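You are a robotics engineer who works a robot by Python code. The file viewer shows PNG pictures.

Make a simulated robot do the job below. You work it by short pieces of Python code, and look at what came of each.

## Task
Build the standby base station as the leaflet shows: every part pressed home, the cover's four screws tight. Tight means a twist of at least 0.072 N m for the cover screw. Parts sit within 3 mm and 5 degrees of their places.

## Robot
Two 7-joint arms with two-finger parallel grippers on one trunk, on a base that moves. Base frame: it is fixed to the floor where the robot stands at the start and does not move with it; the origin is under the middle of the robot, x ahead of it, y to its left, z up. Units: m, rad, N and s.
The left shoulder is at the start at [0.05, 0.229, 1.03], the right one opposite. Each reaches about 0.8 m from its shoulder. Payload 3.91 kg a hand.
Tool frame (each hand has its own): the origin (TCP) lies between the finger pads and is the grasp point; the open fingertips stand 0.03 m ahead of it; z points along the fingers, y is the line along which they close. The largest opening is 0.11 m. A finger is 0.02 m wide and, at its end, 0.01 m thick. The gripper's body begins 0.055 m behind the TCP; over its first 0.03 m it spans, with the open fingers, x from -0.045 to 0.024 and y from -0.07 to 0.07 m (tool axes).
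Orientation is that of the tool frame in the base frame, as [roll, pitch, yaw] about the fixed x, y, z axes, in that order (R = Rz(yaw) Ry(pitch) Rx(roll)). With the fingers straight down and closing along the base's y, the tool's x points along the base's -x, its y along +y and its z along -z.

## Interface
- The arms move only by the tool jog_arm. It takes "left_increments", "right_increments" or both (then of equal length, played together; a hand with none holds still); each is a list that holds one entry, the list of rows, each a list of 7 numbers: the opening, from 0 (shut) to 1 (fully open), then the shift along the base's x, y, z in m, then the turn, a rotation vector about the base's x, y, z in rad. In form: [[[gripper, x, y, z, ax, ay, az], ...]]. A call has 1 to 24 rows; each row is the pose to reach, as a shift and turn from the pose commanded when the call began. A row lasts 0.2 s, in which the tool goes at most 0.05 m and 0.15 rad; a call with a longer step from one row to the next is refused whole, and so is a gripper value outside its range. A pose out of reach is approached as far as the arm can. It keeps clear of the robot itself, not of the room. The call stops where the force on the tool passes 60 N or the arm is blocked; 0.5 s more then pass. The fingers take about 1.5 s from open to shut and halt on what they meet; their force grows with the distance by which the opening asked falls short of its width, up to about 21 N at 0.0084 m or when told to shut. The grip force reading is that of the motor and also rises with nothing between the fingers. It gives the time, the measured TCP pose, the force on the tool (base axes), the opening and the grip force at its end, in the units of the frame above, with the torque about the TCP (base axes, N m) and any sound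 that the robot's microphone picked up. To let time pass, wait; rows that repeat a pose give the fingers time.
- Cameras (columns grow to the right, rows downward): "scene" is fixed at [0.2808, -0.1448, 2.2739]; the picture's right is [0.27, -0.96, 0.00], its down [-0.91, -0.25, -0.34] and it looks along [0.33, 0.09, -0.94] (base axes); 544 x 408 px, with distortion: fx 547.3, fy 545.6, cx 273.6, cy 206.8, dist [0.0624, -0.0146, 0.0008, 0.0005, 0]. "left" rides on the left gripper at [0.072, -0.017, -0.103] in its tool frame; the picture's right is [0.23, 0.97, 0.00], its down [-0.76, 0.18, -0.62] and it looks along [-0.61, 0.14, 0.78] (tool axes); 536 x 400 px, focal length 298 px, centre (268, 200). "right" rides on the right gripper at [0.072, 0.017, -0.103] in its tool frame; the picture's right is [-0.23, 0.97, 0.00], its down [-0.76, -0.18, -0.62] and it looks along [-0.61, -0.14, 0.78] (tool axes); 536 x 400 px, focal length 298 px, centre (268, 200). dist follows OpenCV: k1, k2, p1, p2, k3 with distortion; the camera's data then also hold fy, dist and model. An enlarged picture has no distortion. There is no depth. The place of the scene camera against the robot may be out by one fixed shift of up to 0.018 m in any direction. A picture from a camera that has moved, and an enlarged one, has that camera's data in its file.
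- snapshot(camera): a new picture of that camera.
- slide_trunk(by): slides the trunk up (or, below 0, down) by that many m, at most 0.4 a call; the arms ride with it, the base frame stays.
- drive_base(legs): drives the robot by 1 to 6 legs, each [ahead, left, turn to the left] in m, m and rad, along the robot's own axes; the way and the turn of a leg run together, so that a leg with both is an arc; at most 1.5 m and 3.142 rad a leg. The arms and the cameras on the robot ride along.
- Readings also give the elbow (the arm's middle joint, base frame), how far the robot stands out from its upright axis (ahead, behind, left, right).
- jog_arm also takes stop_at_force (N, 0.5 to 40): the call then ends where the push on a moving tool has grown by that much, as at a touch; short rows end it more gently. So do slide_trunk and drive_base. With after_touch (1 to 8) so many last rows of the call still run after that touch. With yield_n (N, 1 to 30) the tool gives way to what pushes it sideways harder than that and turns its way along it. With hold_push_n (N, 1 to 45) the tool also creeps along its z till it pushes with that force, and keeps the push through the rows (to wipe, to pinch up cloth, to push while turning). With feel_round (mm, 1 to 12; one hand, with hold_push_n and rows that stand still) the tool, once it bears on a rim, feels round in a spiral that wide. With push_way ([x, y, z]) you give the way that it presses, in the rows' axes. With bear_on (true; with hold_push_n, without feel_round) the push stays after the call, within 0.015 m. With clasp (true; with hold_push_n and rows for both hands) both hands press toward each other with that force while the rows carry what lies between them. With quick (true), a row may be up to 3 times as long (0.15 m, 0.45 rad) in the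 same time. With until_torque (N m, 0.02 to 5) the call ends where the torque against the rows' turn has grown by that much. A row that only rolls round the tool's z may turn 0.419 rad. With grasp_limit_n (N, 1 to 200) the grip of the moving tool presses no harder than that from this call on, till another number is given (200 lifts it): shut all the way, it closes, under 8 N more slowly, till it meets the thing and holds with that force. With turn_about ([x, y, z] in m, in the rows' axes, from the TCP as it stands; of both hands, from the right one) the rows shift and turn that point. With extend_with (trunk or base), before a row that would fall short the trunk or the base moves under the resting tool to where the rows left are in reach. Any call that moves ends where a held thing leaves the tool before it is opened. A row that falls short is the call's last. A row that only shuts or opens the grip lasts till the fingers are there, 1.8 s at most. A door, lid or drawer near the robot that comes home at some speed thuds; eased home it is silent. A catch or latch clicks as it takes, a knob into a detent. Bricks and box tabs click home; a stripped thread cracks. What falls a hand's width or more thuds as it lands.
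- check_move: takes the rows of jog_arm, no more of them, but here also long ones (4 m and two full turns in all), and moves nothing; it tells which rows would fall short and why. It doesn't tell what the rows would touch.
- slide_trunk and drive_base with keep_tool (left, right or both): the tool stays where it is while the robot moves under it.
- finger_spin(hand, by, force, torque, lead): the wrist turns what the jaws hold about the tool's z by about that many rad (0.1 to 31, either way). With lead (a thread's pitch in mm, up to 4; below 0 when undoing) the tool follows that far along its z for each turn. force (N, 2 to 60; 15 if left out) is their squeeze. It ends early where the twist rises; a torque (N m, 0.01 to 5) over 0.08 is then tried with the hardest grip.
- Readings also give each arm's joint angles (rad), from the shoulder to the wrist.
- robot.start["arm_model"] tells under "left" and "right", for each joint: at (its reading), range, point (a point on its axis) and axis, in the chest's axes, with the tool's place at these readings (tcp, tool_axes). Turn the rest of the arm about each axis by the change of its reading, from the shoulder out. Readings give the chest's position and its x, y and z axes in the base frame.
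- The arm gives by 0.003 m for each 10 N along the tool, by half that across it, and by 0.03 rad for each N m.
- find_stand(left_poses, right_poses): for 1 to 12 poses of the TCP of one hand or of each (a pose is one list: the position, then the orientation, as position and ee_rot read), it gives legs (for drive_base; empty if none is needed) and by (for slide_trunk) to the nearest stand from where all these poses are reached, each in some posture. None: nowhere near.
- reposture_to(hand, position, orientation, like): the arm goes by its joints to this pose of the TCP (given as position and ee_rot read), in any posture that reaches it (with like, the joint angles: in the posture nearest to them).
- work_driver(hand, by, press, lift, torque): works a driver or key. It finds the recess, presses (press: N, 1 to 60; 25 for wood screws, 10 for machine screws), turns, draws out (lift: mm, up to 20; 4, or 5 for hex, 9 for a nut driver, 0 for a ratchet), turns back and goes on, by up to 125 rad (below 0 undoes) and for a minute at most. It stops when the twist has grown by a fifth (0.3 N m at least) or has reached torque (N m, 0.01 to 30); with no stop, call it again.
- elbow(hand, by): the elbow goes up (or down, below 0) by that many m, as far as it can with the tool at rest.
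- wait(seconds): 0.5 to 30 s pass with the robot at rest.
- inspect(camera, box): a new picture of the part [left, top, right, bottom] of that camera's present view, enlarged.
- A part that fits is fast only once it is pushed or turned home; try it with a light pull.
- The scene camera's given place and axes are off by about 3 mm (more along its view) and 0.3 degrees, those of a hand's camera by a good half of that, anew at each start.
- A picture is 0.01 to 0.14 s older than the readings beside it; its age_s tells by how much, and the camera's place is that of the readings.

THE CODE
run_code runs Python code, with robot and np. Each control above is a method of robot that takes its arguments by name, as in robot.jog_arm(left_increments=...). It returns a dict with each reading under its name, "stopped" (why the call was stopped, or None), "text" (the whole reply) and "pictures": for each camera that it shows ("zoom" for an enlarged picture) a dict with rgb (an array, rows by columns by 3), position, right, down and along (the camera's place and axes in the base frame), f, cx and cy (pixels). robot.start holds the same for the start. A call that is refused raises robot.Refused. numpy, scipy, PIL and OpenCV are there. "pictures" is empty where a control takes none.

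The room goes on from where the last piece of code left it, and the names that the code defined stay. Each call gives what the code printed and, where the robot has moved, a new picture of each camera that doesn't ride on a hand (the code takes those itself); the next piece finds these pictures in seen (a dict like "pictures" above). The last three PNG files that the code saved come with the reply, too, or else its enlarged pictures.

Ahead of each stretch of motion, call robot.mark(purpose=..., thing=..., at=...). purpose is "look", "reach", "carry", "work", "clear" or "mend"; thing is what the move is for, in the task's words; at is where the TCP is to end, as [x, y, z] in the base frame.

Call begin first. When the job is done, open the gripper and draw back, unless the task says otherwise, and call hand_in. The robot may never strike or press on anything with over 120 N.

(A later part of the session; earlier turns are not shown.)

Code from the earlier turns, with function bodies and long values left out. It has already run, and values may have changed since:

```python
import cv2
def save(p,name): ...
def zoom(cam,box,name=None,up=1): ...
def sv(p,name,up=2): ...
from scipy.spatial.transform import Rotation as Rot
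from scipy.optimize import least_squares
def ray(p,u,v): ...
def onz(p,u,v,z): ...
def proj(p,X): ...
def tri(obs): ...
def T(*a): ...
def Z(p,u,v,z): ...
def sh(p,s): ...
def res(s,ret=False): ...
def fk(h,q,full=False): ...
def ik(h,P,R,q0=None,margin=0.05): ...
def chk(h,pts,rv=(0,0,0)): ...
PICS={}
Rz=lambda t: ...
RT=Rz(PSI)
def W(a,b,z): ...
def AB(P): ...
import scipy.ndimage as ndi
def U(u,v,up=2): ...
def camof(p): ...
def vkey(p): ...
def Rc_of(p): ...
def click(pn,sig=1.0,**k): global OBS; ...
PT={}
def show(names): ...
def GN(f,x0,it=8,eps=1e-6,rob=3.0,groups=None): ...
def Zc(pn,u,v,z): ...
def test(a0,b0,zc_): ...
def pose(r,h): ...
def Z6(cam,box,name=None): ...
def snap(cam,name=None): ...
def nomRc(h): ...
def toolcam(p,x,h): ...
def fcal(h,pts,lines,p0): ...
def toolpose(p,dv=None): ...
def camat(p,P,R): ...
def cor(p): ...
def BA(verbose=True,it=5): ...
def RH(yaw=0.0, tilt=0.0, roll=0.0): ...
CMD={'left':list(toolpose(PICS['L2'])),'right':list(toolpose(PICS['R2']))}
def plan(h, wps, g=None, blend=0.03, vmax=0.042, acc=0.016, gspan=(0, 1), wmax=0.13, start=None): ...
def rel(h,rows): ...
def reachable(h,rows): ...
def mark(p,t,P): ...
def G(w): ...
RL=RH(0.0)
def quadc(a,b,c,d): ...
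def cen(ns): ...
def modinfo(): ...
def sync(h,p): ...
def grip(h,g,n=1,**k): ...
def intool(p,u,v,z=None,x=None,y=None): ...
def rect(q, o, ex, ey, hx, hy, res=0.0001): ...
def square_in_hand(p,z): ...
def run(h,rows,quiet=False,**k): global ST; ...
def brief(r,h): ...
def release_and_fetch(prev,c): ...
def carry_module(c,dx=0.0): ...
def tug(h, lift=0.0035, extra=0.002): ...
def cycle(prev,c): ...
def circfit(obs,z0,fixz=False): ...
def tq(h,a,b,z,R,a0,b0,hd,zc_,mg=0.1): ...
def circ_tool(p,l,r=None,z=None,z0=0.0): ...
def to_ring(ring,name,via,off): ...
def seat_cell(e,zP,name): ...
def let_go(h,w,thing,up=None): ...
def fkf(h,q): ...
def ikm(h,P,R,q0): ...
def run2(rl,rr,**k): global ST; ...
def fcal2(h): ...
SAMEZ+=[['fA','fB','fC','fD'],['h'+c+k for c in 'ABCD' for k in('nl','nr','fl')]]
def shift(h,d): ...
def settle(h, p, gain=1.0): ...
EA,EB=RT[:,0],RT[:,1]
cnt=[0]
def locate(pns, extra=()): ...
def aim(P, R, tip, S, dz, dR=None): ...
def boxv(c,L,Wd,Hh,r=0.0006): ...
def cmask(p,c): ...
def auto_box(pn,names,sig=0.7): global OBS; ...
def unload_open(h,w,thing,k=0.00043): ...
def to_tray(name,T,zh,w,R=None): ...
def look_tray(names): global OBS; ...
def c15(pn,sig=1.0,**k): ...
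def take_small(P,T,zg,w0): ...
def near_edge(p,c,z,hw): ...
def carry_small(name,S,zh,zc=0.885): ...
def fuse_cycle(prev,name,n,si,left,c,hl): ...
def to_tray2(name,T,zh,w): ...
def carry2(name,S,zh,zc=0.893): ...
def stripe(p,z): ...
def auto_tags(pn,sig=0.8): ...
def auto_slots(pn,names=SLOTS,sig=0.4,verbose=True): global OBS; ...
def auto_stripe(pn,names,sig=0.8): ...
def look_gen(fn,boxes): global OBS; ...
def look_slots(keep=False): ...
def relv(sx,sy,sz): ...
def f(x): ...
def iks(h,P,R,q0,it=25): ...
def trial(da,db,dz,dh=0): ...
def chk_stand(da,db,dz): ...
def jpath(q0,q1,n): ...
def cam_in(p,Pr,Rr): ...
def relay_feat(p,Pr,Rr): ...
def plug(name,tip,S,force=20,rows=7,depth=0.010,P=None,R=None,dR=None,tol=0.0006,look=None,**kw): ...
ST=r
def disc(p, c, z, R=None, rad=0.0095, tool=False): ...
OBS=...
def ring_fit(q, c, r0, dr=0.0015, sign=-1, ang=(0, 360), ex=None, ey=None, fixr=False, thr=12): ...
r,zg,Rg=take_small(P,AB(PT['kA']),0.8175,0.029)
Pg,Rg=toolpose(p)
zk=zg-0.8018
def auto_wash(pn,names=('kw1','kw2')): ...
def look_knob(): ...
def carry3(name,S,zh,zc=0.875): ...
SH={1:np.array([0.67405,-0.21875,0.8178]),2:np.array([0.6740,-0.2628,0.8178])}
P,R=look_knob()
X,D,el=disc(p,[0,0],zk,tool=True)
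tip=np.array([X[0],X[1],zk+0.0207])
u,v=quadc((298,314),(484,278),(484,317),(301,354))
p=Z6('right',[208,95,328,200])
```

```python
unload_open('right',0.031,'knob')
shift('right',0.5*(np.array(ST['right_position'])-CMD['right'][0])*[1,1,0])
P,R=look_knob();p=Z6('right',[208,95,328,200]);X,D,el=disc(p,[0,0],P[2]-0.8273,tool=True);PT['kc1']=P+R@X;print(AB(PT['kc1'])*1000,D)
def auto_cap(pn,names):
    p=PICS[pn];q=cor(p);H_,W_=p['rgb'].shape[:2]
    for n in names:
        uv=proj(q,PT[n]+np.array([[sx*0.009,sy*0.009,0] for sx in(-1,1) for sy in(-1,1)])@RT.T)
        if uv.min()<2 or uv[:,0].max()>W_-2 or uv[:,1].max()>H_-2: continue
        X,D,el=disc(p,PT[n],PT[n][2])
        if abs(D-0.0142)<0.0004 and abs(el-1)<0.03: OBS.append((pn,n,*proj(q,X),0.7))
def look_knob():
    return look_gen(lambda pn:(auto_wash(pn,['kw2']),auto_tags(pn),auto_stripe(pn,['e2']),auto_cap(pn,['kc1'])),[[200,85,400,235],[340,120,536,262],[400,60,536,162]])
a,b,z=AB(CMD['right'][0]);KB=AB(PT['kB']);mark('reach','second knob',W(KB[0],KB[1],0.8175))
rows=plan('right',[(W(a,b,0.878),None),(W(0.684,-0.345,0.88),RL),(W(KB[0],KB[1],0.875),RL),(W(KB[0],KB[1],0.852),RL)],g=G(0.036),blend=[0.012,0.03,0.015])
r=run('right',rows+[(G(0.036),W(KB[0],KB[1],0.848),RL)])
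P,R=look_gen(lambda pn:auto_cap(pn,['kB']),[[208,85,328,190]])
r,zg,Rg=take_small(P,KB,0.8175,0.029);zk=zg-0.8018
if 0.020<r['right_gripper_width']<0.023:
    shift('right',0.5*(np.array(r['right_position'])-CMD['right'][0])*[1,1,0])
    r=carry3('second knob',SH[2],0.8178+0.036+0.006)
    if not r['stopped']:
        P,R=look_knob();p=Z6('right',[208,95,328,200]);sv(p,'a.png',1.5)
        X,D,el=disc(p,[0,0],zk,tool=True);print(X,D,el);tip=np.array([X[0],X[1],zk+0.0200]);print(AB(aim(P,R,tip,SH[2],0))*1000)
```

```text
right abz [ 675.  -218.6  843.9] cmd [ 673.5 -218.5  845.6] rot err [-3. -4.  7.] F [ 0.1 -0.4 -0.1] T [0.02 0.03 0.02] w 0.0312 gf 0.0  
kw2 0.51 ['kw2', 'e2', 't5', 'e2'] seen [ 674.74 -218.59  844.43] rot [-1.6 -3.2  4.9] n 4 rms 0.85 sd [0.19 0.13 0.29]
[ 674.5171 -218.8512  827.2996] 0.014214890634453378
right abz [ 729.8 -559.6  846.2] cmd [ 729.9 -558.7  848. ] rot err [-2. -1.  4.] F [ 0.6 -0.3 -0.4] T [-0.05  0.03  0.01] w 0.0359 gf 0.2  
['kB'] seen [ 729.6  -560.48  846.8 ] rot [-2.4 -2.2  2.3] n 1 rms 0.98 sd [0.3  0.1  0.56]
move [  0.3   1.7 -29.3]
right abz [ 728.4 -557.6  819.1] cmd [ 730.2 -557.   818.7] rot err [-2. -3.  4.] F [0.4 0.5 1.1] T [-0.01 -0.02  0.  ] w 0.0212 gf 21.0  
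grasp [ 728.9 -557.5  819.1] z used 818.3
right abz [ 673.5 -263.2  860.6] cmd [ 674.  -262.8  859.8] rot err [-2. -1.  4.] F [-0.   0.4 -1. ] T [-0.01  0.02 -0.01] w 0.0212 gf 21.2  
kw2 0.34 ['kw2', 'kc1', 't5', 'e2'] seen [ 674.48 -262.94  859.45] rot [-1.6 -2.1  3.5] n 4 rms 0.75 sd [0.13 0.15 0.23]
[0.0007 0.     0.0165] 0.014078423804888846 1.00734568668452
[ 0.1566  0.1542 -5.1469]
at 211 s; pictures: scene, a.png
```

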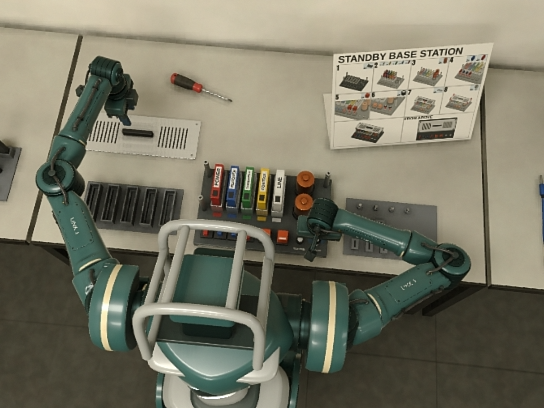

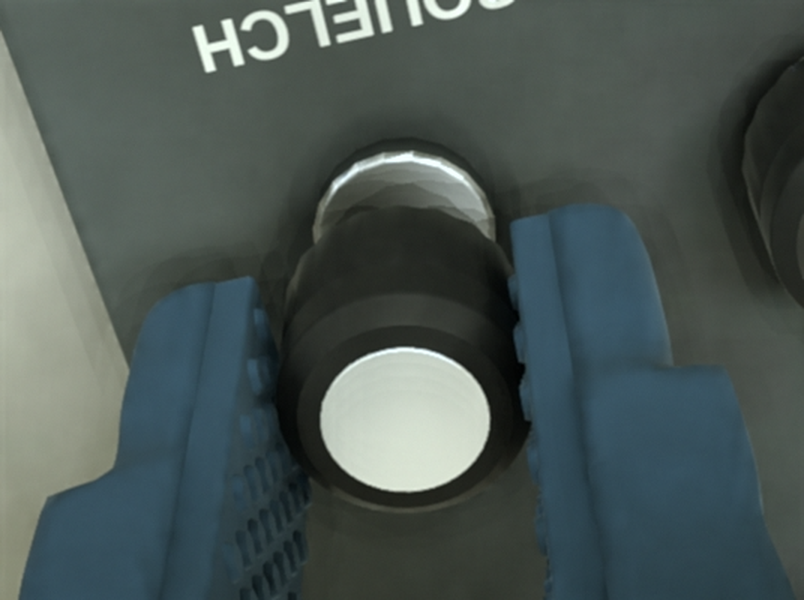

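```python
zk=zk+(0.103+zk)*(0.01418/D-1);X,D,el=disc(p,[0,0],zk,tool=True);print(X,D);tip=np.array([X[0],X[1],zk+0.0200])
r=plug('second knob',tip,SH[2],force=20,rows=7,depth=0.011,P=P,R=R,look=look_knob,tol=0.0006)
p=Z6('right',[208,95,328,200]);sv(p,'a.png',1.2);print(disc(p,[0,0],zk,tool=True))
```

```text
[ 0.0002 -0.0001  0.0174] 0.0141819351530068
kw2 0.33 ['kw2', 'kc1', 't5', 'e2'] seen [ 673.95 -263.16  856.74] rot [-1.9 -3.5  3.7] n 4 rms 0.57 sd [0.13 0.15 0.23]
  left to go [ 0.1   0.51 -1.58] F [-0.6, 0.8, -0.2]
right abz [ 674.3 -263.1  844.3] cmd [ 673.8 -262.2  839.6] rot err [-3. -4.  3.] F [-1.3 -2.  15.8] T [-0.06  0.03  0.02] w 0.0213 gf 20.9  ['heard: snap']
['kc1', 't5', 'kc1'] seen [ 674.2  -262.91  844.25] rot [-3.3 -4.5  3.5] n 3 rms 0.51 sd [0.22 0.15 0.34]
  in by [-0.19  0.3  10.91]
(array([-0.0005, -0.0002,  0.0174]), np.float64(0.014293829670343414), np.float64(1.0047523418096485))
at 214 s; pictures: scene, a.png
```

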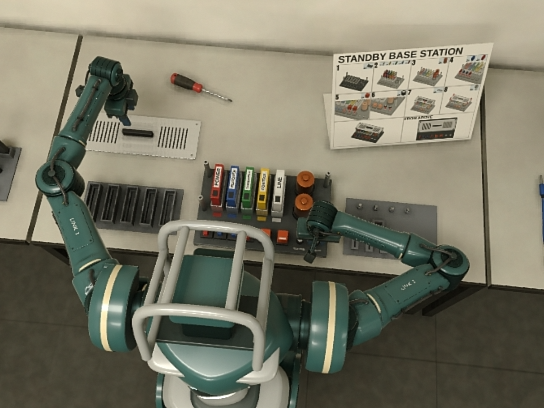

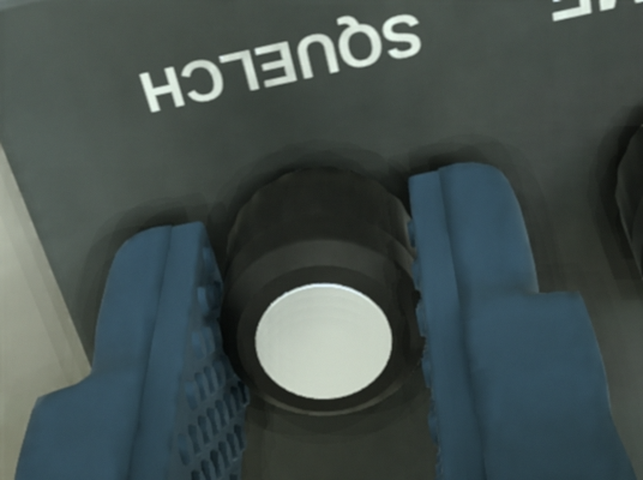

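```python
unload_open('right',0.031,'second knob')
shift('right',0.5*(np.array(ST['right_position'])-CMD['right'][0])*[1,1,0])
a,b,z=AB(CMD['right'][0]);mark('reach','cover screw',W(0.80,-0.382,0.822))
r=run('right',plan('right',[(W(a,b,0.92),None),(W(0.775,-0.378,0.99),RL)],g=G(0.02),blend=0.04,gspan=(0.4,1)))
snap('left','L30');Z6('left',[150,0,400,220],'l30a');snap('right','R30');sv(PICS['L30'],'a.png');sv(PICS['l30a'],'b.png');sv(PICS['R30'],'c.png')
```

```text
right abz [ 673.4 -262.9  845.2] cmd [ 673.8 -262.2  847.4] rot err [-3. -2.  3.] F [0.3 0.1 0.5] T [ 0.04  0.   -0.01] w 0.031 gf 0.1  
right abz [ 775.7 -377.2  988.8] cmd [ 775. -378.  990.] rot err [-2. -0.  1.] F [0.9 0.6 0.4] T [-0.   -0.01  0.02] w 0.02 gf 0.0
at 217 s; pictures: scene, a.png, b.png, c.png
```

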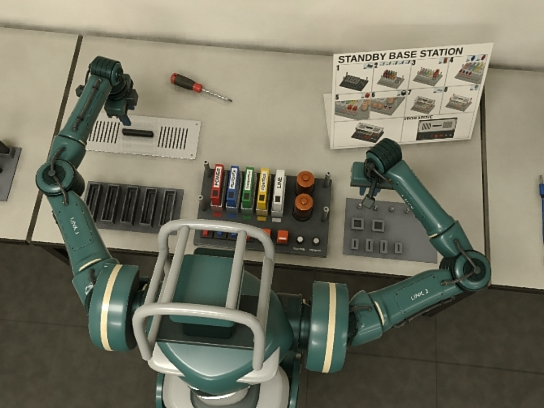

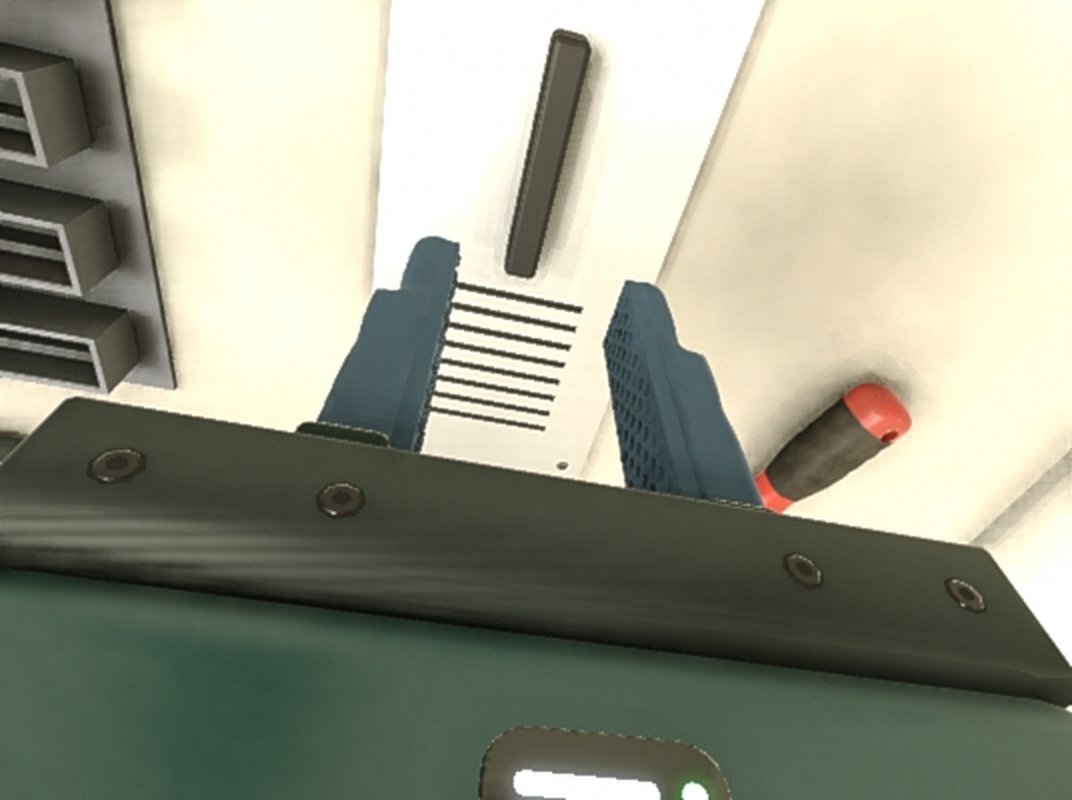

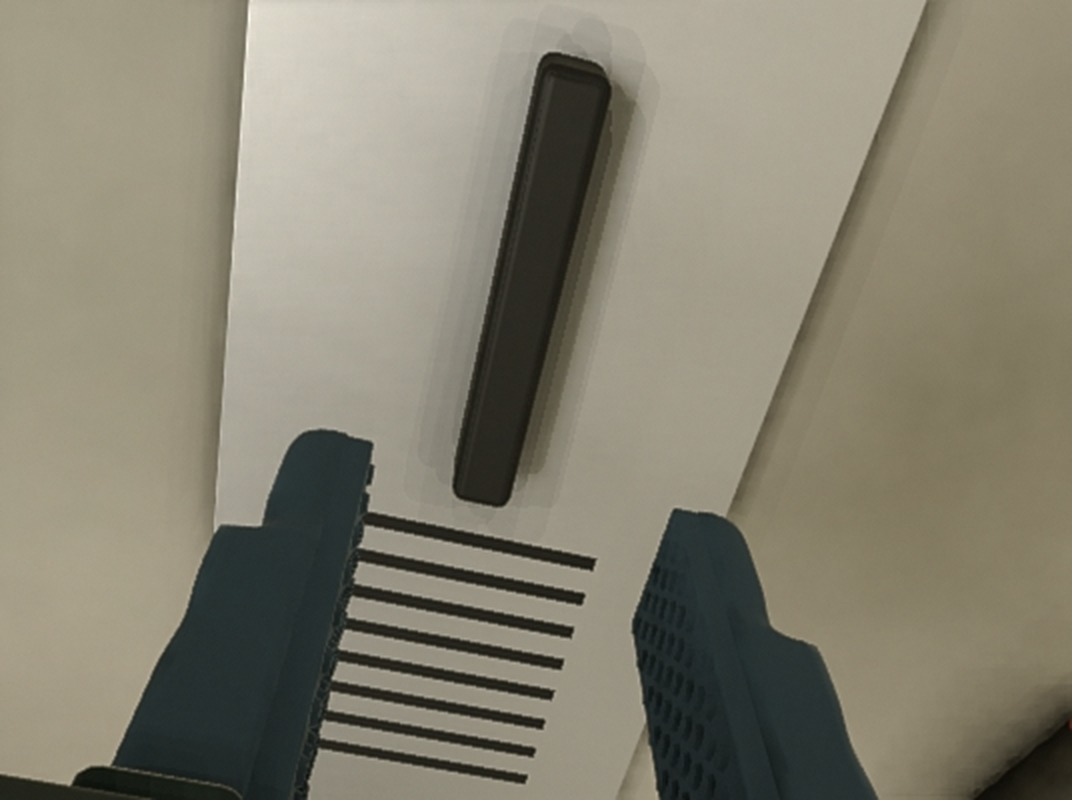

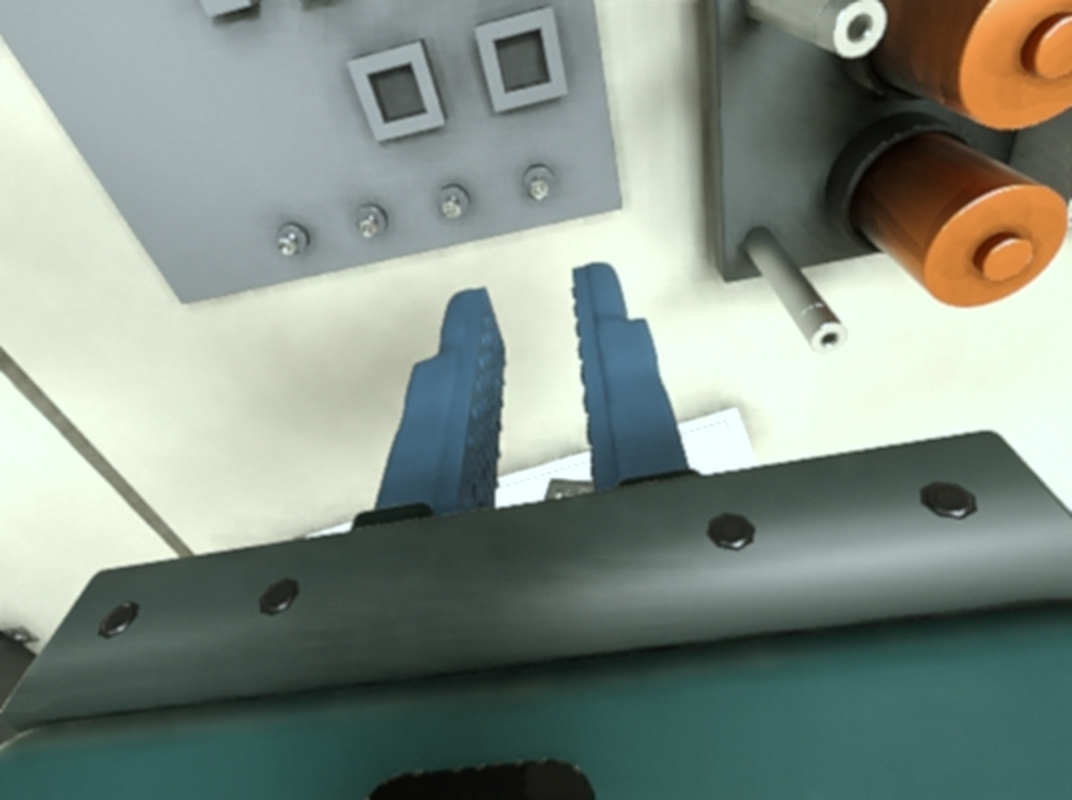

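```python
click('l30a',1.0,u1f=(595,565),u8f=(526,779));click('L30',0.6,hFR=(562,465),rkFR=(176,388))
click('l2c',1.0,u1n=(652,370),u1f=(557,595),u8n=(325,306),u8f=(255,542))
click('zc',0.8,u1f=(728,342),u1n=(699,503),u8f=(925,358),u8n=(899,520))
SAMEZ[10]=SAMEZ[10] if 0 else SAMEZ[10]
for g in SAMEZ:
    if 'hNR' in g: g+=['u1f','u1n','u8f','u8n']
click('R30',0.6,jAnl=(552,7),jAnr=(476,27),jBnl=(420,42),trFL=(621,208),wA=(538,190),wB=(452,208),wC=(368,228),wD=(287,246))
Z6('right',[390,0,470,60],'r30n');Z6('right',[375,138,455,198],'r30f')
def post_fit(pn,n):
    o=ring_fit(cor(PICS[pn]),PT[n],0.0059,dr=0.0015);i=ring_fit(cor(PICS[pn]),PT[n],0.0029,dr=0.0012,sign=1)
    print(pn,n,[None if k is None else (np.round(AB(k[0])*1000,2).tolist(),round(k[1]*1000,2),round(k[3],2)) for k in (o,i)]);return o,i
for pn,n in(('r30n','pNR'),('r30f','pFR'),('l1c','pNL'),('l2a','pNL'),('l2a','pFL'),('sb2','pNR'),('sb2','pFR'),('sb1','pFL'),('sb1','pNL')): post_fit(pn,n)
sv(PICS['r30n'],'a.png',1.5);sv(PICS['r30f'],'b.png',1.5)
```

```text
r30n pNR [([741.97, -278.46, 898.79], np.float64(7.0), np.float64(0.73)), ([741.79, -278.85, 898.79], np.float64(2.93), np.float64(0.81))]
r30f pFR [([845.61, -278.81, 898.78], np.float64(6.59), np.float64(0.34)), ([845.65, -279.0, 898.78], np.float64(2.72), np.float64(0.9))]
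l1c pNL [([742.43, 57.11, 898.78], np.float64(7.08), np.float64(0.9)), ([742.01, 57.12, 898.78], np.float64(2.67), np.float64(0.59))]
l2a pNL [([742.4, 57.11, 898.78], np.float64(7.03), np.float64(0.77)), ([742.48, 57.05, 898.78], np.float64(3.49), np.float64(1.0))]
l2a pFL [([846.4, 57.09, 898.79], np.float64(6.86), np.float64(0.6)), ([846.08, 57.0, 898.79], np.float64(2.74), np.float64(0.66))]
sb2 pNR [([742.06, -278.58, 898.79], np.float64(7.05), np.float64(0.9)), ([741.72, -278.47, 898.79], np.float64(2.73), np.float64(0.73))]
sb2 pFR [([845.89, -278.43, 898.78], np.float64(6.66), np.float64(0.41)), ([845.87, -278.57, 898.78], np.float64(2.64), np.float64(0.84))]
sb1 pFL [([845.84, 57.04, 898.79], np.float64(6.36), np.float64(0.33)), ([846.11, 57.13, 898.79], np.float64(2.75), np.float64(0.58))]
sb1 pNL [([742.49, 57.08, 898.78], np.float64(6.77), np.float64(0.82)), ([741.98, 57.33, 898.78], np.float64(2.93), np.float64(0.59))]
at 217 s; pictures: a.png, b.png
```

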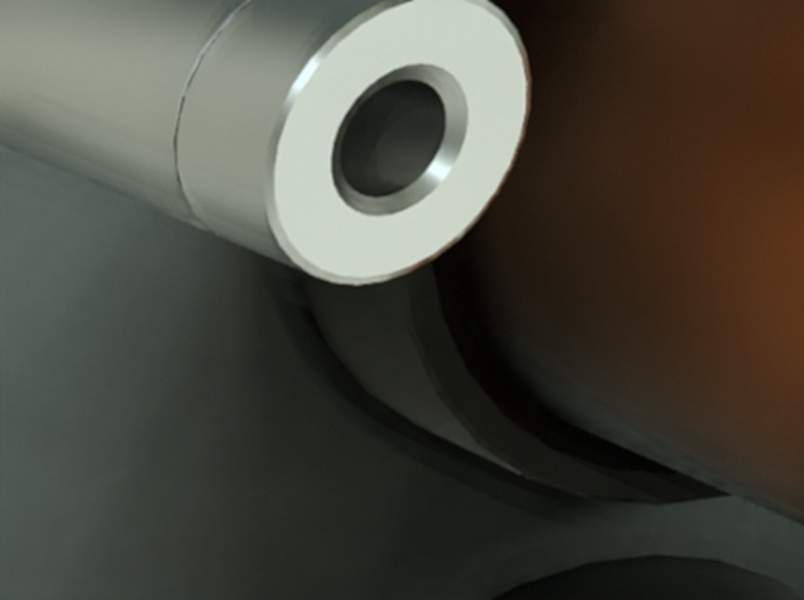

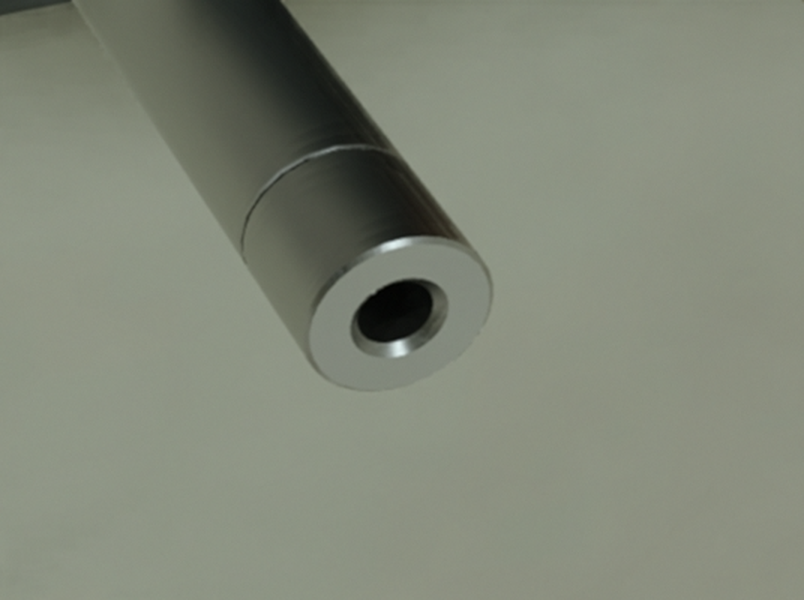

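```python
c15('r30n',1.2,pNR=(400,140));c15('r30f',1.2,pFR=(400,318))
click('l30a',3,gL=(575,66),gR=(483,503));click('zc',1.5,gL=(421,373),gR=(653,390));click('l2c',2.5,gR=(697,559));SAMEZ.append(['gL','gR'])
BA();show(['pNL','pFL','pNR','pFR','hNL','hFL','hNR','hFR','u1n','u1f','u8n','u8f','gL','gR','wA','wD'])
cc=cen(['hNL','hNR','hFL','hFR']);pc=cen(['pNL','pNR','pFL','pFR']);print(cc*1000,pc*1000)
def yawof(pre): d=cen([pre+'NL',pre+'FL'])-cen([pre+'NR',pre+'FR']);return -np.arctan2(d[0],d[1])
print('yaw cover, posts',yawof('h')*1000,yawof('p')*1000)
zg_=PT['gL'][2];print([np.round(Zc('l30a',u,v,zg_-0.001)*1000,1) for u,v in((534,80),(611,88),(454,490),(511,497))])
P,R=toolpose(PICS['l30a']);print(AB(P)*1000,AB(Rot.from_matrix(R@RH(-90).T).as_rotvec())*1000,AB(CMD['left'][0])*1000)
for pn,n in(('l2c','hNR'),('l2c','hFR'),('sc1','hNL'),('sc1','hFL'),('sc2','hNR'),('sc2','hFR')):
    o=ring_fit(cor(PICS[pn]),PT[n],0.0035,dr=0.0012,sign=1);print(pn,n,np.round(AB(o[0])*1000,2),np.round(o[1:],4))
```

```text
rms 0.53 scene [-5.4  8.4  7.3 -3.4 -0.2 -3.6] FW 9.76
left [  71.18  -16.69 -103.89    2.54    0.34   -1.48] sd [0.21 0.18 0.23 1.15 0.92 0.74]
right [  74.92   16.73 -103.06    1.7     4.14   -1.08] sd [0.22 0.18 0.26 1.26 0.95 0.72]
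bad [('st1', 'jAnl', [2.8, -0.0]), ('st1', 'jBnl', [2.9, 1.0]), ('R23', 'hBnl', [0.2, 3.3])] finger 2.2
pNL [742.3  57.2 898.8]; pFL [846.2  57.1 898.9]; pNR [ 742.1 -278.6  898.9]; pFR [ 846.3 -278.8  898.9]; hNL [913.4 457.5 783.9]; hFL [1017.4  457.7  783.9]; hNR [914.6 121.5 783.9]; hFR [1018.5  121.9  783.8]; u1n [931.9 224.5 783.9]; u1f [1001.2  224.8  783.9]; u8n [932.1 147.6 783.9]; u8f [1001.5  148.   783.9]; gL [965.6 333.9 803.6]; gR [967.6 244.8 803.6]; wA [ 799.9 -381.9  798.7]; wD [ 799.9 -516.6  798.6]; 
[965.9654 289.6567 783.8729] [ 794.2303 -110.7826  898.8516]
yaw cover, posts 3.2674217448934657 -0.035095981313732344
[array([958.4, 330.4, 802.6]), array([972.6, 332.4, 802.6]), array([960.2, 246.2, 802.6]), array([973.4, 247.5, 802.6])]
[964.1317 288.1336 929.7256] [ 1.6907  2.0548 -1.1876] [963.7914 288.1856 929.8408]
l2c hNR [914.79 121.47 783.88] [0.0033 0.0847 0.9667]
l2c hFR [1018.55  121.82  783.85] [0.0033 0.089  0.9111]
sc1 hNL [913.31 457.33 783.88] [0.0034 0.1022 0.9444]
sc1 hFL [1017.37  457.77  783.88] [0.0034 0.0884 0.9778]
sc2 hNR [914.54 121.59 783.88] [0.0034 0.0735 1.    ]
sc2 hFR [1018.69  122.02  783.85] [0.0034 0.0794 1.    ]
at 217 s; pictures: none, as the robot has not moved
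```

```python
RCV=Rz(0.0033+0.001)@Rot.from_rotvec(W(-0.001,-0.001,0)).as_matrix()@RH(-90)
tgt=W(0.9660,0.28965,0.817);mark('reach','cover',tgt)
rows=plan('left',[(tgt+[0,0,0.04],RCV),(tgt,RCV)],g=G(0.026),acc=0.012,blend=0.02);rows+=[(0.0,tgt,RCV)]
r=run('left',rows)
Z6('left',[150,0,400,235],'l31a');snap('left','L31');sv(PICS['l31a'],'a.png')
Pg,Rg=toolpose(PICS['l31a']);print(AB(Pg)*1000,AB(Rot.from_matrix(Rg@RH(-90).T).as_rotvec())*1000)
PICS['sc3']=Z6('scene',[120,102,210,170]);PICS['sc4']=Z6('scene',[70,100,160,168])
for pn,n in(('sc4','hNL'),('sc4','hFL'),('sc3','hNR'),('sc3','hFR')):
    o=ring_fit(cor(PICS[pn]),PT[n],0.0034,dr=0.002,sign=1);print(pn,n,None if o is None else (np.round(AB(o[0])*1000,2),np.round(o[1:],4)))
```

```text
left abz [965.6 290.  817.1] cmd [966.  289.7 817. ] rot err [ 4. -2. -4.] F [ 0.2  0.1 -0.1] T [ 0.02 -0.    0.01] w 0.014 gf 20.8  
[965.4363 289.8517 816.4267] [ 2.1665 -3.2872  0.4657]
sc4 hNL None
sc4 hFL (array([1016.83,  457.67,  783.88]), array([0.0034, 0.0917, 0.9778]))
sc3 hNR (array([913.33, 121.72, 783.88]), array([0.0034, 0.0798, 0.9444]))
sc3 hFR (array([1017.4 ,  121.96,  783.85]), array([0.0034, 0.0722, 1.    ]))
at 220 s; pictures: scene, a.png
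```

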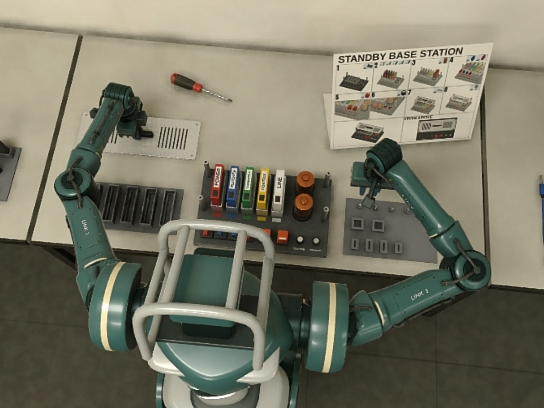

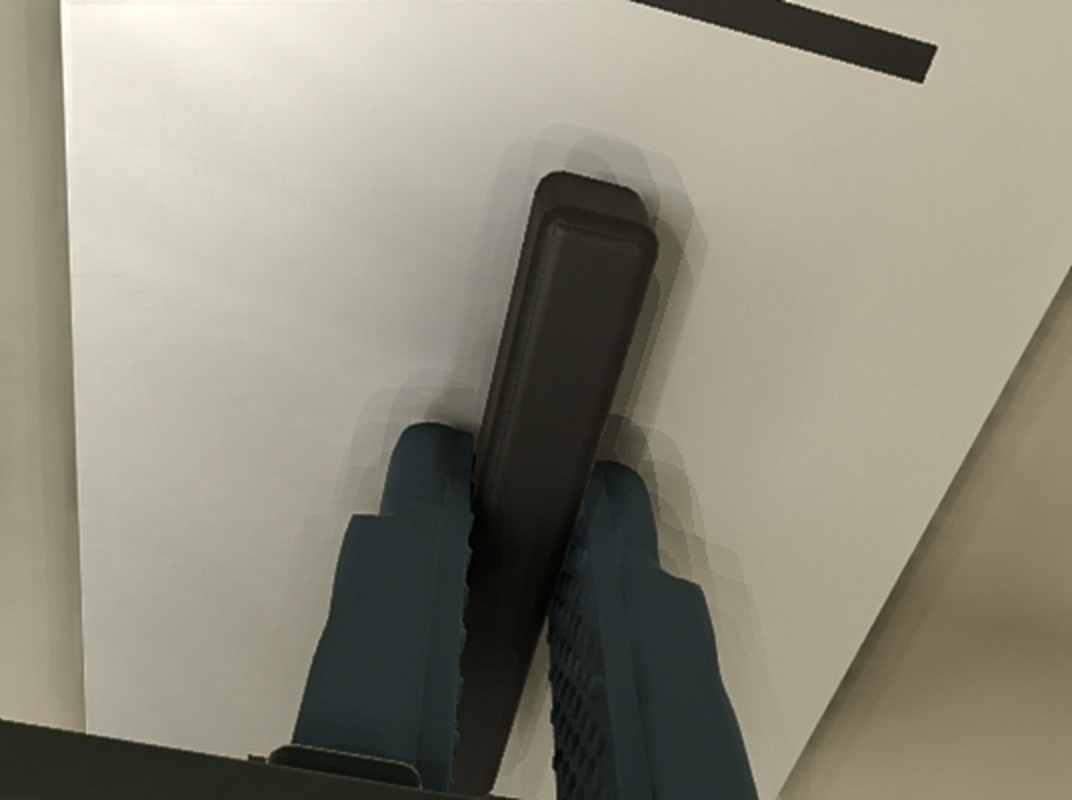

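```python
P0,R0=CMD['left'];a,b,z=AB(P0);Rc=Rz(-0.003)@R0;tg=W(0.7947,-0.1107,0.9405)
mark('carry','cover',tg-[0,0,0.005])
rows=plan('left',[(W(a,b,0.965),R0),(tg+[0,0,0.022],Rc),(tg+[0,0,0.004],Rc)],blend=[0.03,0.014],vmax=0.034,acc=0.01);rows+=[(0.0,tg,Rc)]
print(len(rows),reachable('left',rows))
r=run('left',rows)
snap('left','L32');snap('right','R32');sv(PICS['L32'],'a.png',1.5);sv(PICS['R32'],'b.png',2);sv(zoom('scene',[185,140,345,260]),'c.png',2)
```

```text
22 every row is in reach
left abz [ 794.9 -108.8  939.9] cmd [ 794.7 -110.7  940.5] rot err [ 4.  0. -1.] F [ 0.  -0.5 -4.7] T [-0.04 -0.01 -0.04] w 0.014 gf 21.3
at 225 s; pictures: scene, a.png, b.png, c.png
```

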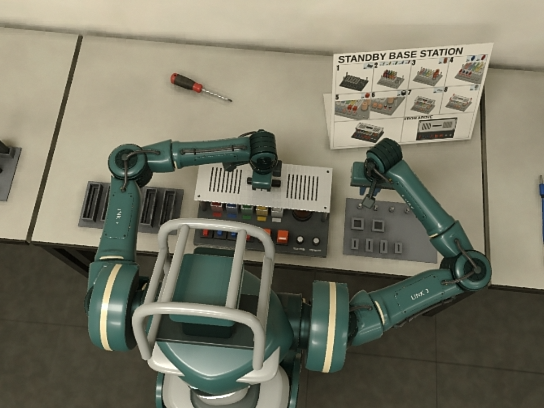

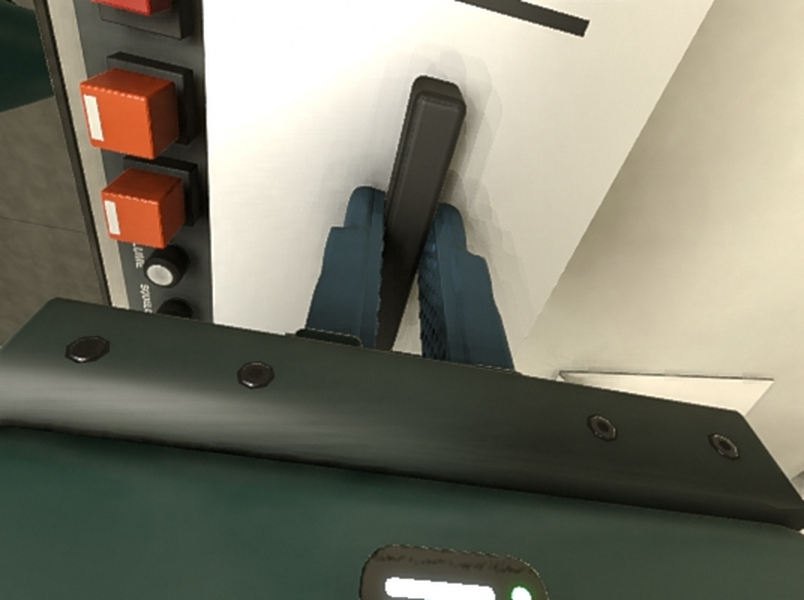

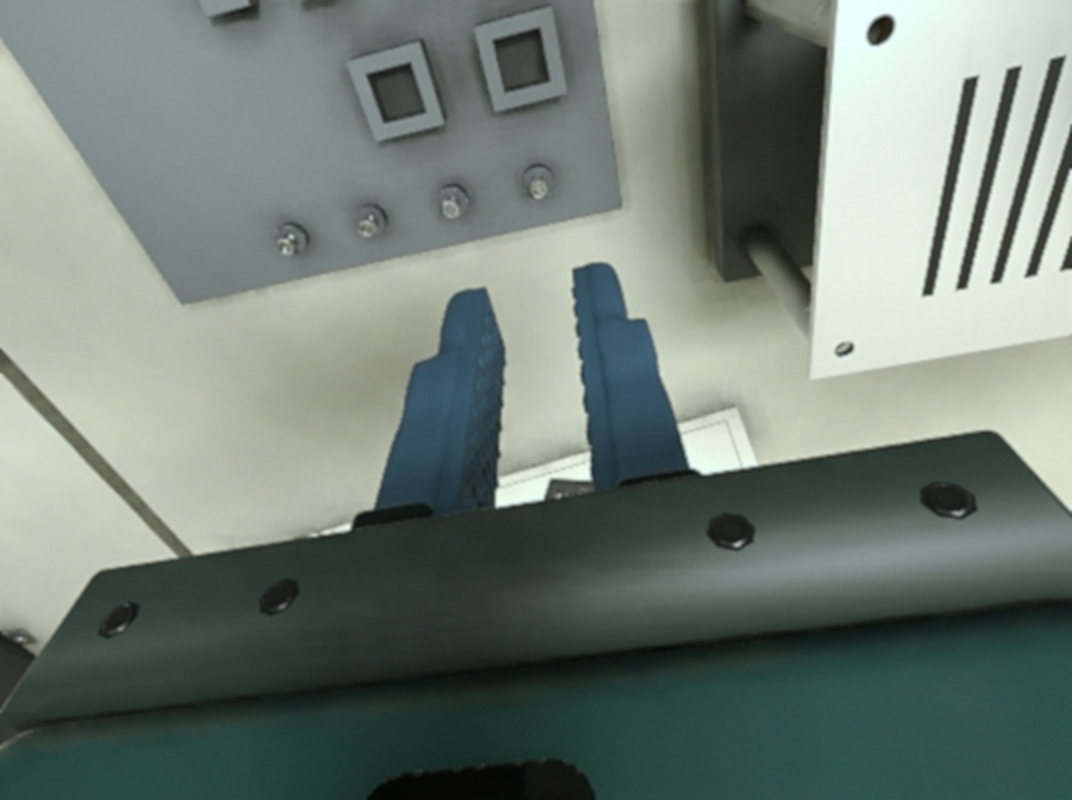

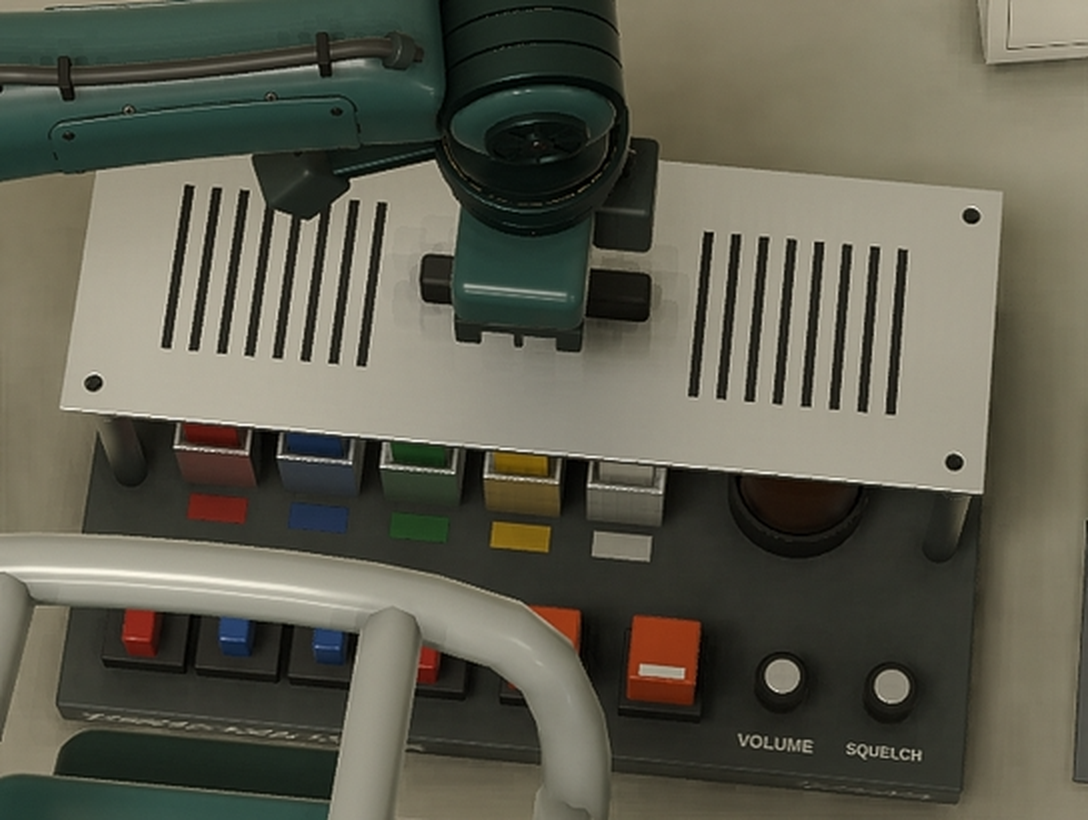

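```python
def same_cam(ref,box):
    p=Z6('right',box);q=dict(PICS[ref]);q['rgb']=p['rgb'];return q
def drift():
    a_=cv2.cvtColor(np.asarray(PICS['R30']['rgb']).astype(np.uint8),cv2.COLOR_RGB2GRAY)[5:140,130:320].astype(np.float32);b_=cv2.cvtColor(np.asarray(snap('right')['rgb']).astype(np.uint8),cv2.COLOR_RGB2GRAY)[5:140,130:320].astype(np.float32)
    M=np.eye(2,3,dtype=np.float32);cv2.findTransformECC(a_-ndi.gaussian_filter(a_,4),b_-ndi.gaussian_filter(b_,4),M,cv2.MOTION_TRANSLATION);return M[:,2]
def hole(q,c):
    im,xs,ys=rect(q,c,EA,EB,0.0075,0.0075,0.0001);v=im.astype(float).mean(2);bg=np.percentile(v,70);m=ndi.binary_closing(v<0.8*bg,iterations=6)
    lab,k=ndi.label(m);l=1+np.argmax(ndi.sum(m,lab,range(1,k+1)));i,j=np.nonzero(lab==l);c=c+(xs[i].max()+xs[i].min())/2*EA+(ys[j].max()+ys[j].min())/2*EB
    return ring_fit(q,c,0.00335,dr=0.0008,sign=1)
def measure_cover(z0,show_=False):
    dr=drift();sr=cor(Z6('scene',[275,155,365,223]));sl=cor(Z6('scene',[160,165,250,233]));out={}
    for n,ref,box in(('pNR','r30n',[390,0,470,60]),('pFR','r30f',[375,138,455,198])):
        q=same_cam(ref,box);q['cx']=q['cx']+dr[0]*6.7;q['cy']=q['cy']+dr[1]*6.7;q=cor(q);c=PT[n]*[1,1,0]+[0,0,z0]
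        o1=hole(q,c);o2=hole(sr,c);X,e=tri([(q,*proj(q,o1[0])),(sr,*proj(sr,o2[0]))]);out[n]=X
        print(n,'off',np.round(AB(X-PT[n])*1000,2),'miss',e[0],'found',round(o1[3],2),round(o2[3],2))
        if show_: sv(q,n+'.png',1.2)
    return out,sl,dr
out,sl,dr=measure_cover(0.906);print('drift',dr)
p=snap('left');P,R=toolpose(p);Rd=R@Rg.T;print('turn since grasp',AB(Rot.from_matrix(Rd).as_rotvec())*1000,AB(P)*1000)
zc_=P[2]-(Pg[2]-0.7839);zl_=2*zc_-0.5*(out['pNR'][2]+out['pFR'][2]);print(zc_,zl_)
o=hole(sl,PT['pNL']*[1,1,0]+[0,0,zl_]);print('NL off',AB(o[0]-PT['pNL'])*1000,o[1:])
```

```text
pNR off [0.62 2.5  7.37] miss 0.11 found 0.98 0.98
pFR off [0.58 2.84 7.21] miss 0.16 found 1.0 0.93
drift [-0.2536 -0.0596]
turn since grasp [ 0.1582  1.9304 -0.2029] [ 794.0155 -108.6046  940.0888]
0.9075621427280356 0.9089741958140348
NL off [-0.5145  2.2485 10.141 ] (np.float64(0.003364844797732398), 0.07198793415470932, np.float64(0.9555555555555556))
at 225 s; pictures: 528_zoom.png, 529_zoom.png, 530_zoom.png
```

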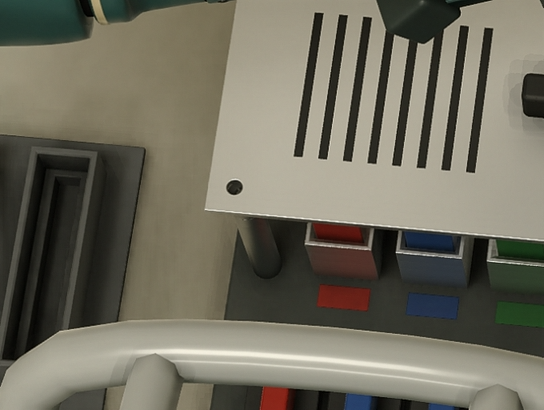

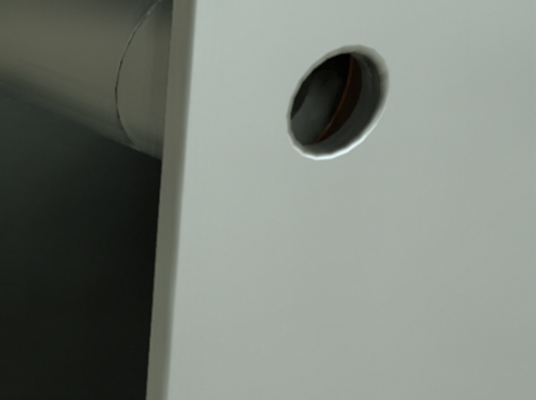

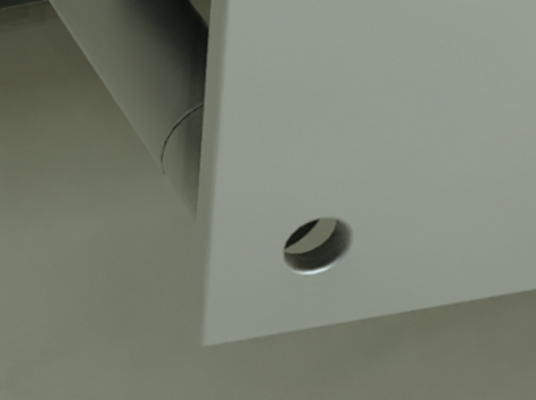

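```python
P0,R0=CMD['left']
r=run('left',plan('left',[(P0+W(-0.0002,-0.0021,-0.0028),Rz(-0.001)@R0)],acc=0.003))
def cover_state(z0):
    out,sl,dr=measure_cover(z0);P,R=toolpose(snap('left'));print('turn since grasp',AB(Rot.from_matrix(R@Rg.T).as_rotvec())*1000,AB(P)*1000)
    for zl in (0.9024,0.9044): o=hole(sl,PT['pNL']*[1,1,0]+[0,0,zl]);print('NL off',AB(o[0]-PT['pNL'])*1000)
cover_state(0.903);sv(zoom('scene',[185,140,345,260]),'c.png',1)
```

```text
left abz [ 793.  -111.8  937.1] cmd [ 794.5 -112.8  937.7] rot err [4. 0. 0.] F [ 0.3  0.2 -5.2] T [-0.    0.03  0.03] w 0.014 gf 21.1  
pNR off [-0.34 -0.25  5.26] miss 0.13 found 0.98 0.99
pFR off [-0.32  0.07  4.99] miss 0.12 found 1.0 0.91
turn since grasp [-0.4365  2.1041  0.1884] [ 793.2206 -111.4304  936.9448]
NL off [0.1475 0.3299 3.5668]
NL off [-0.5811 -0.0289  5.5668]
at 226 s; pictures: scene, c.png
```

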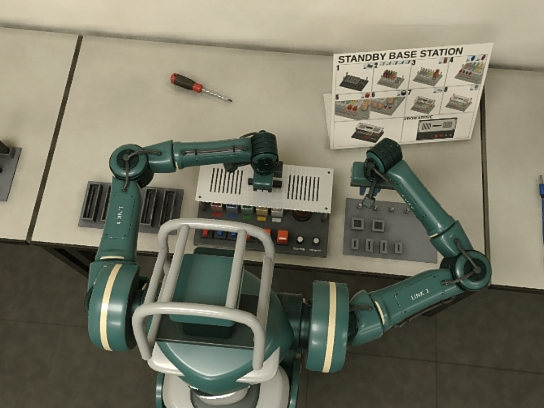

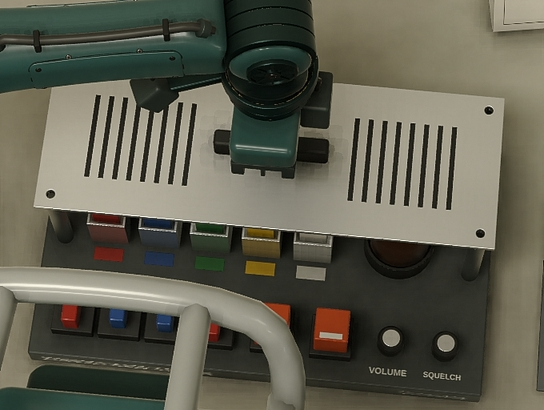

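```python
P0,R0=CMD['left']
r=run('left',plan('left',[(P0+W(0.0002,0,-0.0048),R0)],acc=0.002))
out,sl,dr=measure_cover(0.9024,True)
o=hole(sl,PT['pNL']*[1,1,0]+[0,0,out['pNR'][2]]);print('NL off',AB(o[0]-PT['pNL'])*1000)
```

```text
left abz [ 794.  -110.7  936.7] cmd [ 794.7 -112.8  932.9] rot err [4. 0. 0.] F [-0.6  1.4  1.7] T [ 0.04  0.15 -0.02] w 0.014 gf 20.5  
pNR off [ 0.16 -1.02  3.57] miss 0.08 found 0.94 1.0
pFR off [ 0.14 -0.77  3.4 ] miss 0.1 found 1.0 0.91
NL off [ 0.0047 -0.5597  3.5915]
at 227 s; pictures: scene, pNR.png, pFR.png
```

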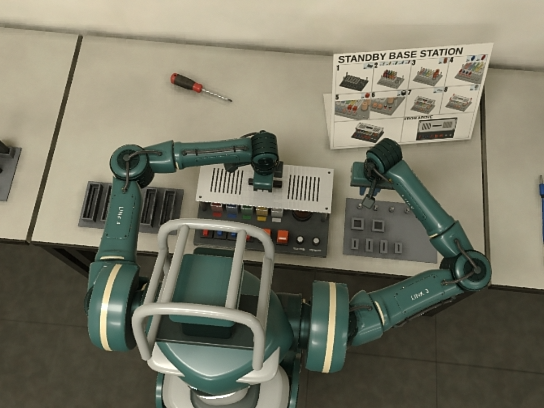

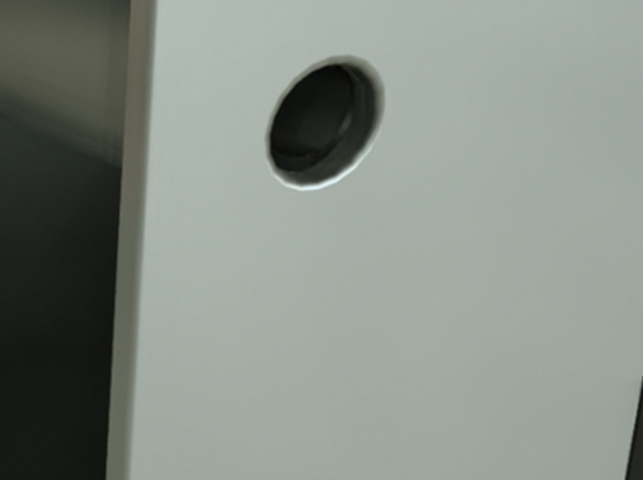

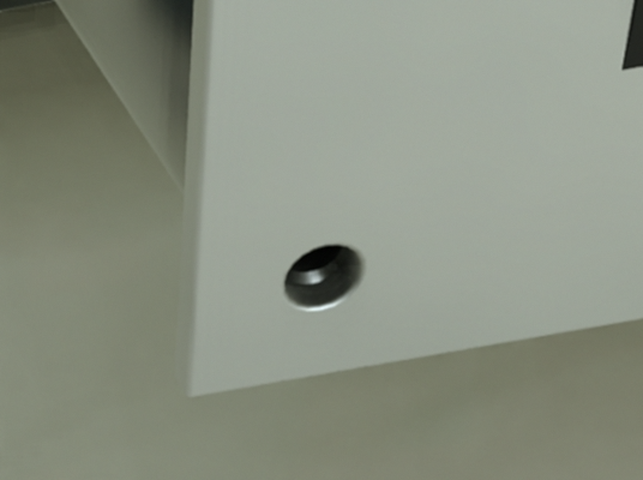

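```python
P0,R0=CMD['left']
r=run('left',[(0.0,P0+W(0,0.0005,0.0012),R0),(0.0,P0+W(0,0.0010,0.0016),R0)])
out,sl,dr=measure_cover(0.9024)
o=hole(sl,PT['pNL']*[1,1,0]+[0,0,out['pNR'][2]]);print('NL off',AB(o[0]-PT['pNL'])*1000);sv(PICS['r30n'],'a.png',0.3)
```

```text
left abz [ 794.1 -110.5  936.7] cmd [ 794.7 -111.8  934.5] rot err [4. 0. 0.] F [-0.3 -0.4 -0.5] T [ 0.03 -0.01  0.03] w 0.014 gf 21.2  
pNR off [-0.06 -0.89  4.25] miss 0.02 found 0.97 1.0
pFR off [-0.13 -0.59  3.92] miss 0.12 found 1.0 0.89
NL off [-0.2663 -0.6138  4.2732]
at 227 s; pictures: scene, a.png
```

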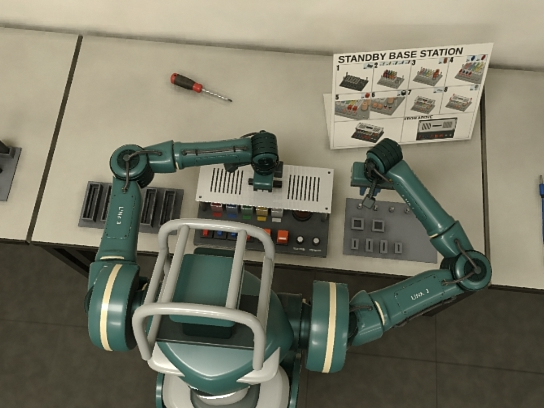

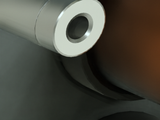

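```python
def cover_scene(names=('pNL','pNR','pFR','pFL')):
    sr=cor(Z6('scene',[275,155,365,223]));sl=cor(Z6('scene',[160,150,250,218]));o={}
    for n in names:
        h=hole(sr if n[2]=='R' else sl,PT[n]+[0,0,0.0035])
        if h is not None and h[3]>0.8: o[n]=np.round(AB(h[0]-PT[n])[:2]*1000,2)
    print(o);return o
cover_scene(('pNL','pNR','pFR'))
P0,R0=CMD['left']
r=run('left',[(0.0,P0+W(0,0.0011,0.0002),R0)])
cover_scene(('pNL','pNR','pFR'));sv(PICS['r30n'],'a.png',0.2)
```

```text
{'pNL': array([ 0.02, -0.44]), 'pNR': array([ 0.24, -0.93]), 'pFR': array([ 0.16, -0.7 ])}
left abz [ 794.6 -110.9  936.4] cmd [ 794.7 -110.7  934.7] rot err [5. 0. 0.] F [ 0.2 -2.1 -1. ] T [-0.21  0.03  0.01] w 0.014 gf 20.5  
{'pNL': array([0.3 , 0.72]), 'pNR': array([0.53, 0.26]), 'pFR': array([0.48, 0.52])}
at 228 s; pictures: scene, a.png
```

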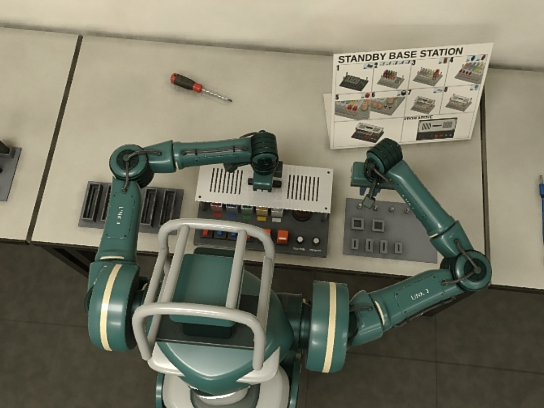

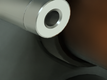

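```python
P0,R0=CMD['left']
r=run('left',[(0.0,P0+W(-0.0005,-0.0009,-0.0002),R0)])
cover_scene(('pNL','pNR','pFR'));sv(PICS['r30n'],'a.png',0.2)
```

```text
left abz [ 794.5 -110.8  936.4] cmd [ 794.2 -111.6  934.5] rot err [5. 0. 0.] F [ 0.4 -1.3  0.8] T [ 0.03  0.07 -0.01] w 0.014 gf 21.1  
{'pNL': array([0.26, 0.96]), 'pNR': array([0.5, 0.5]), 'pFR': array([0.47, 0.83])}
at 228 s; pictures: scene, a.png
```

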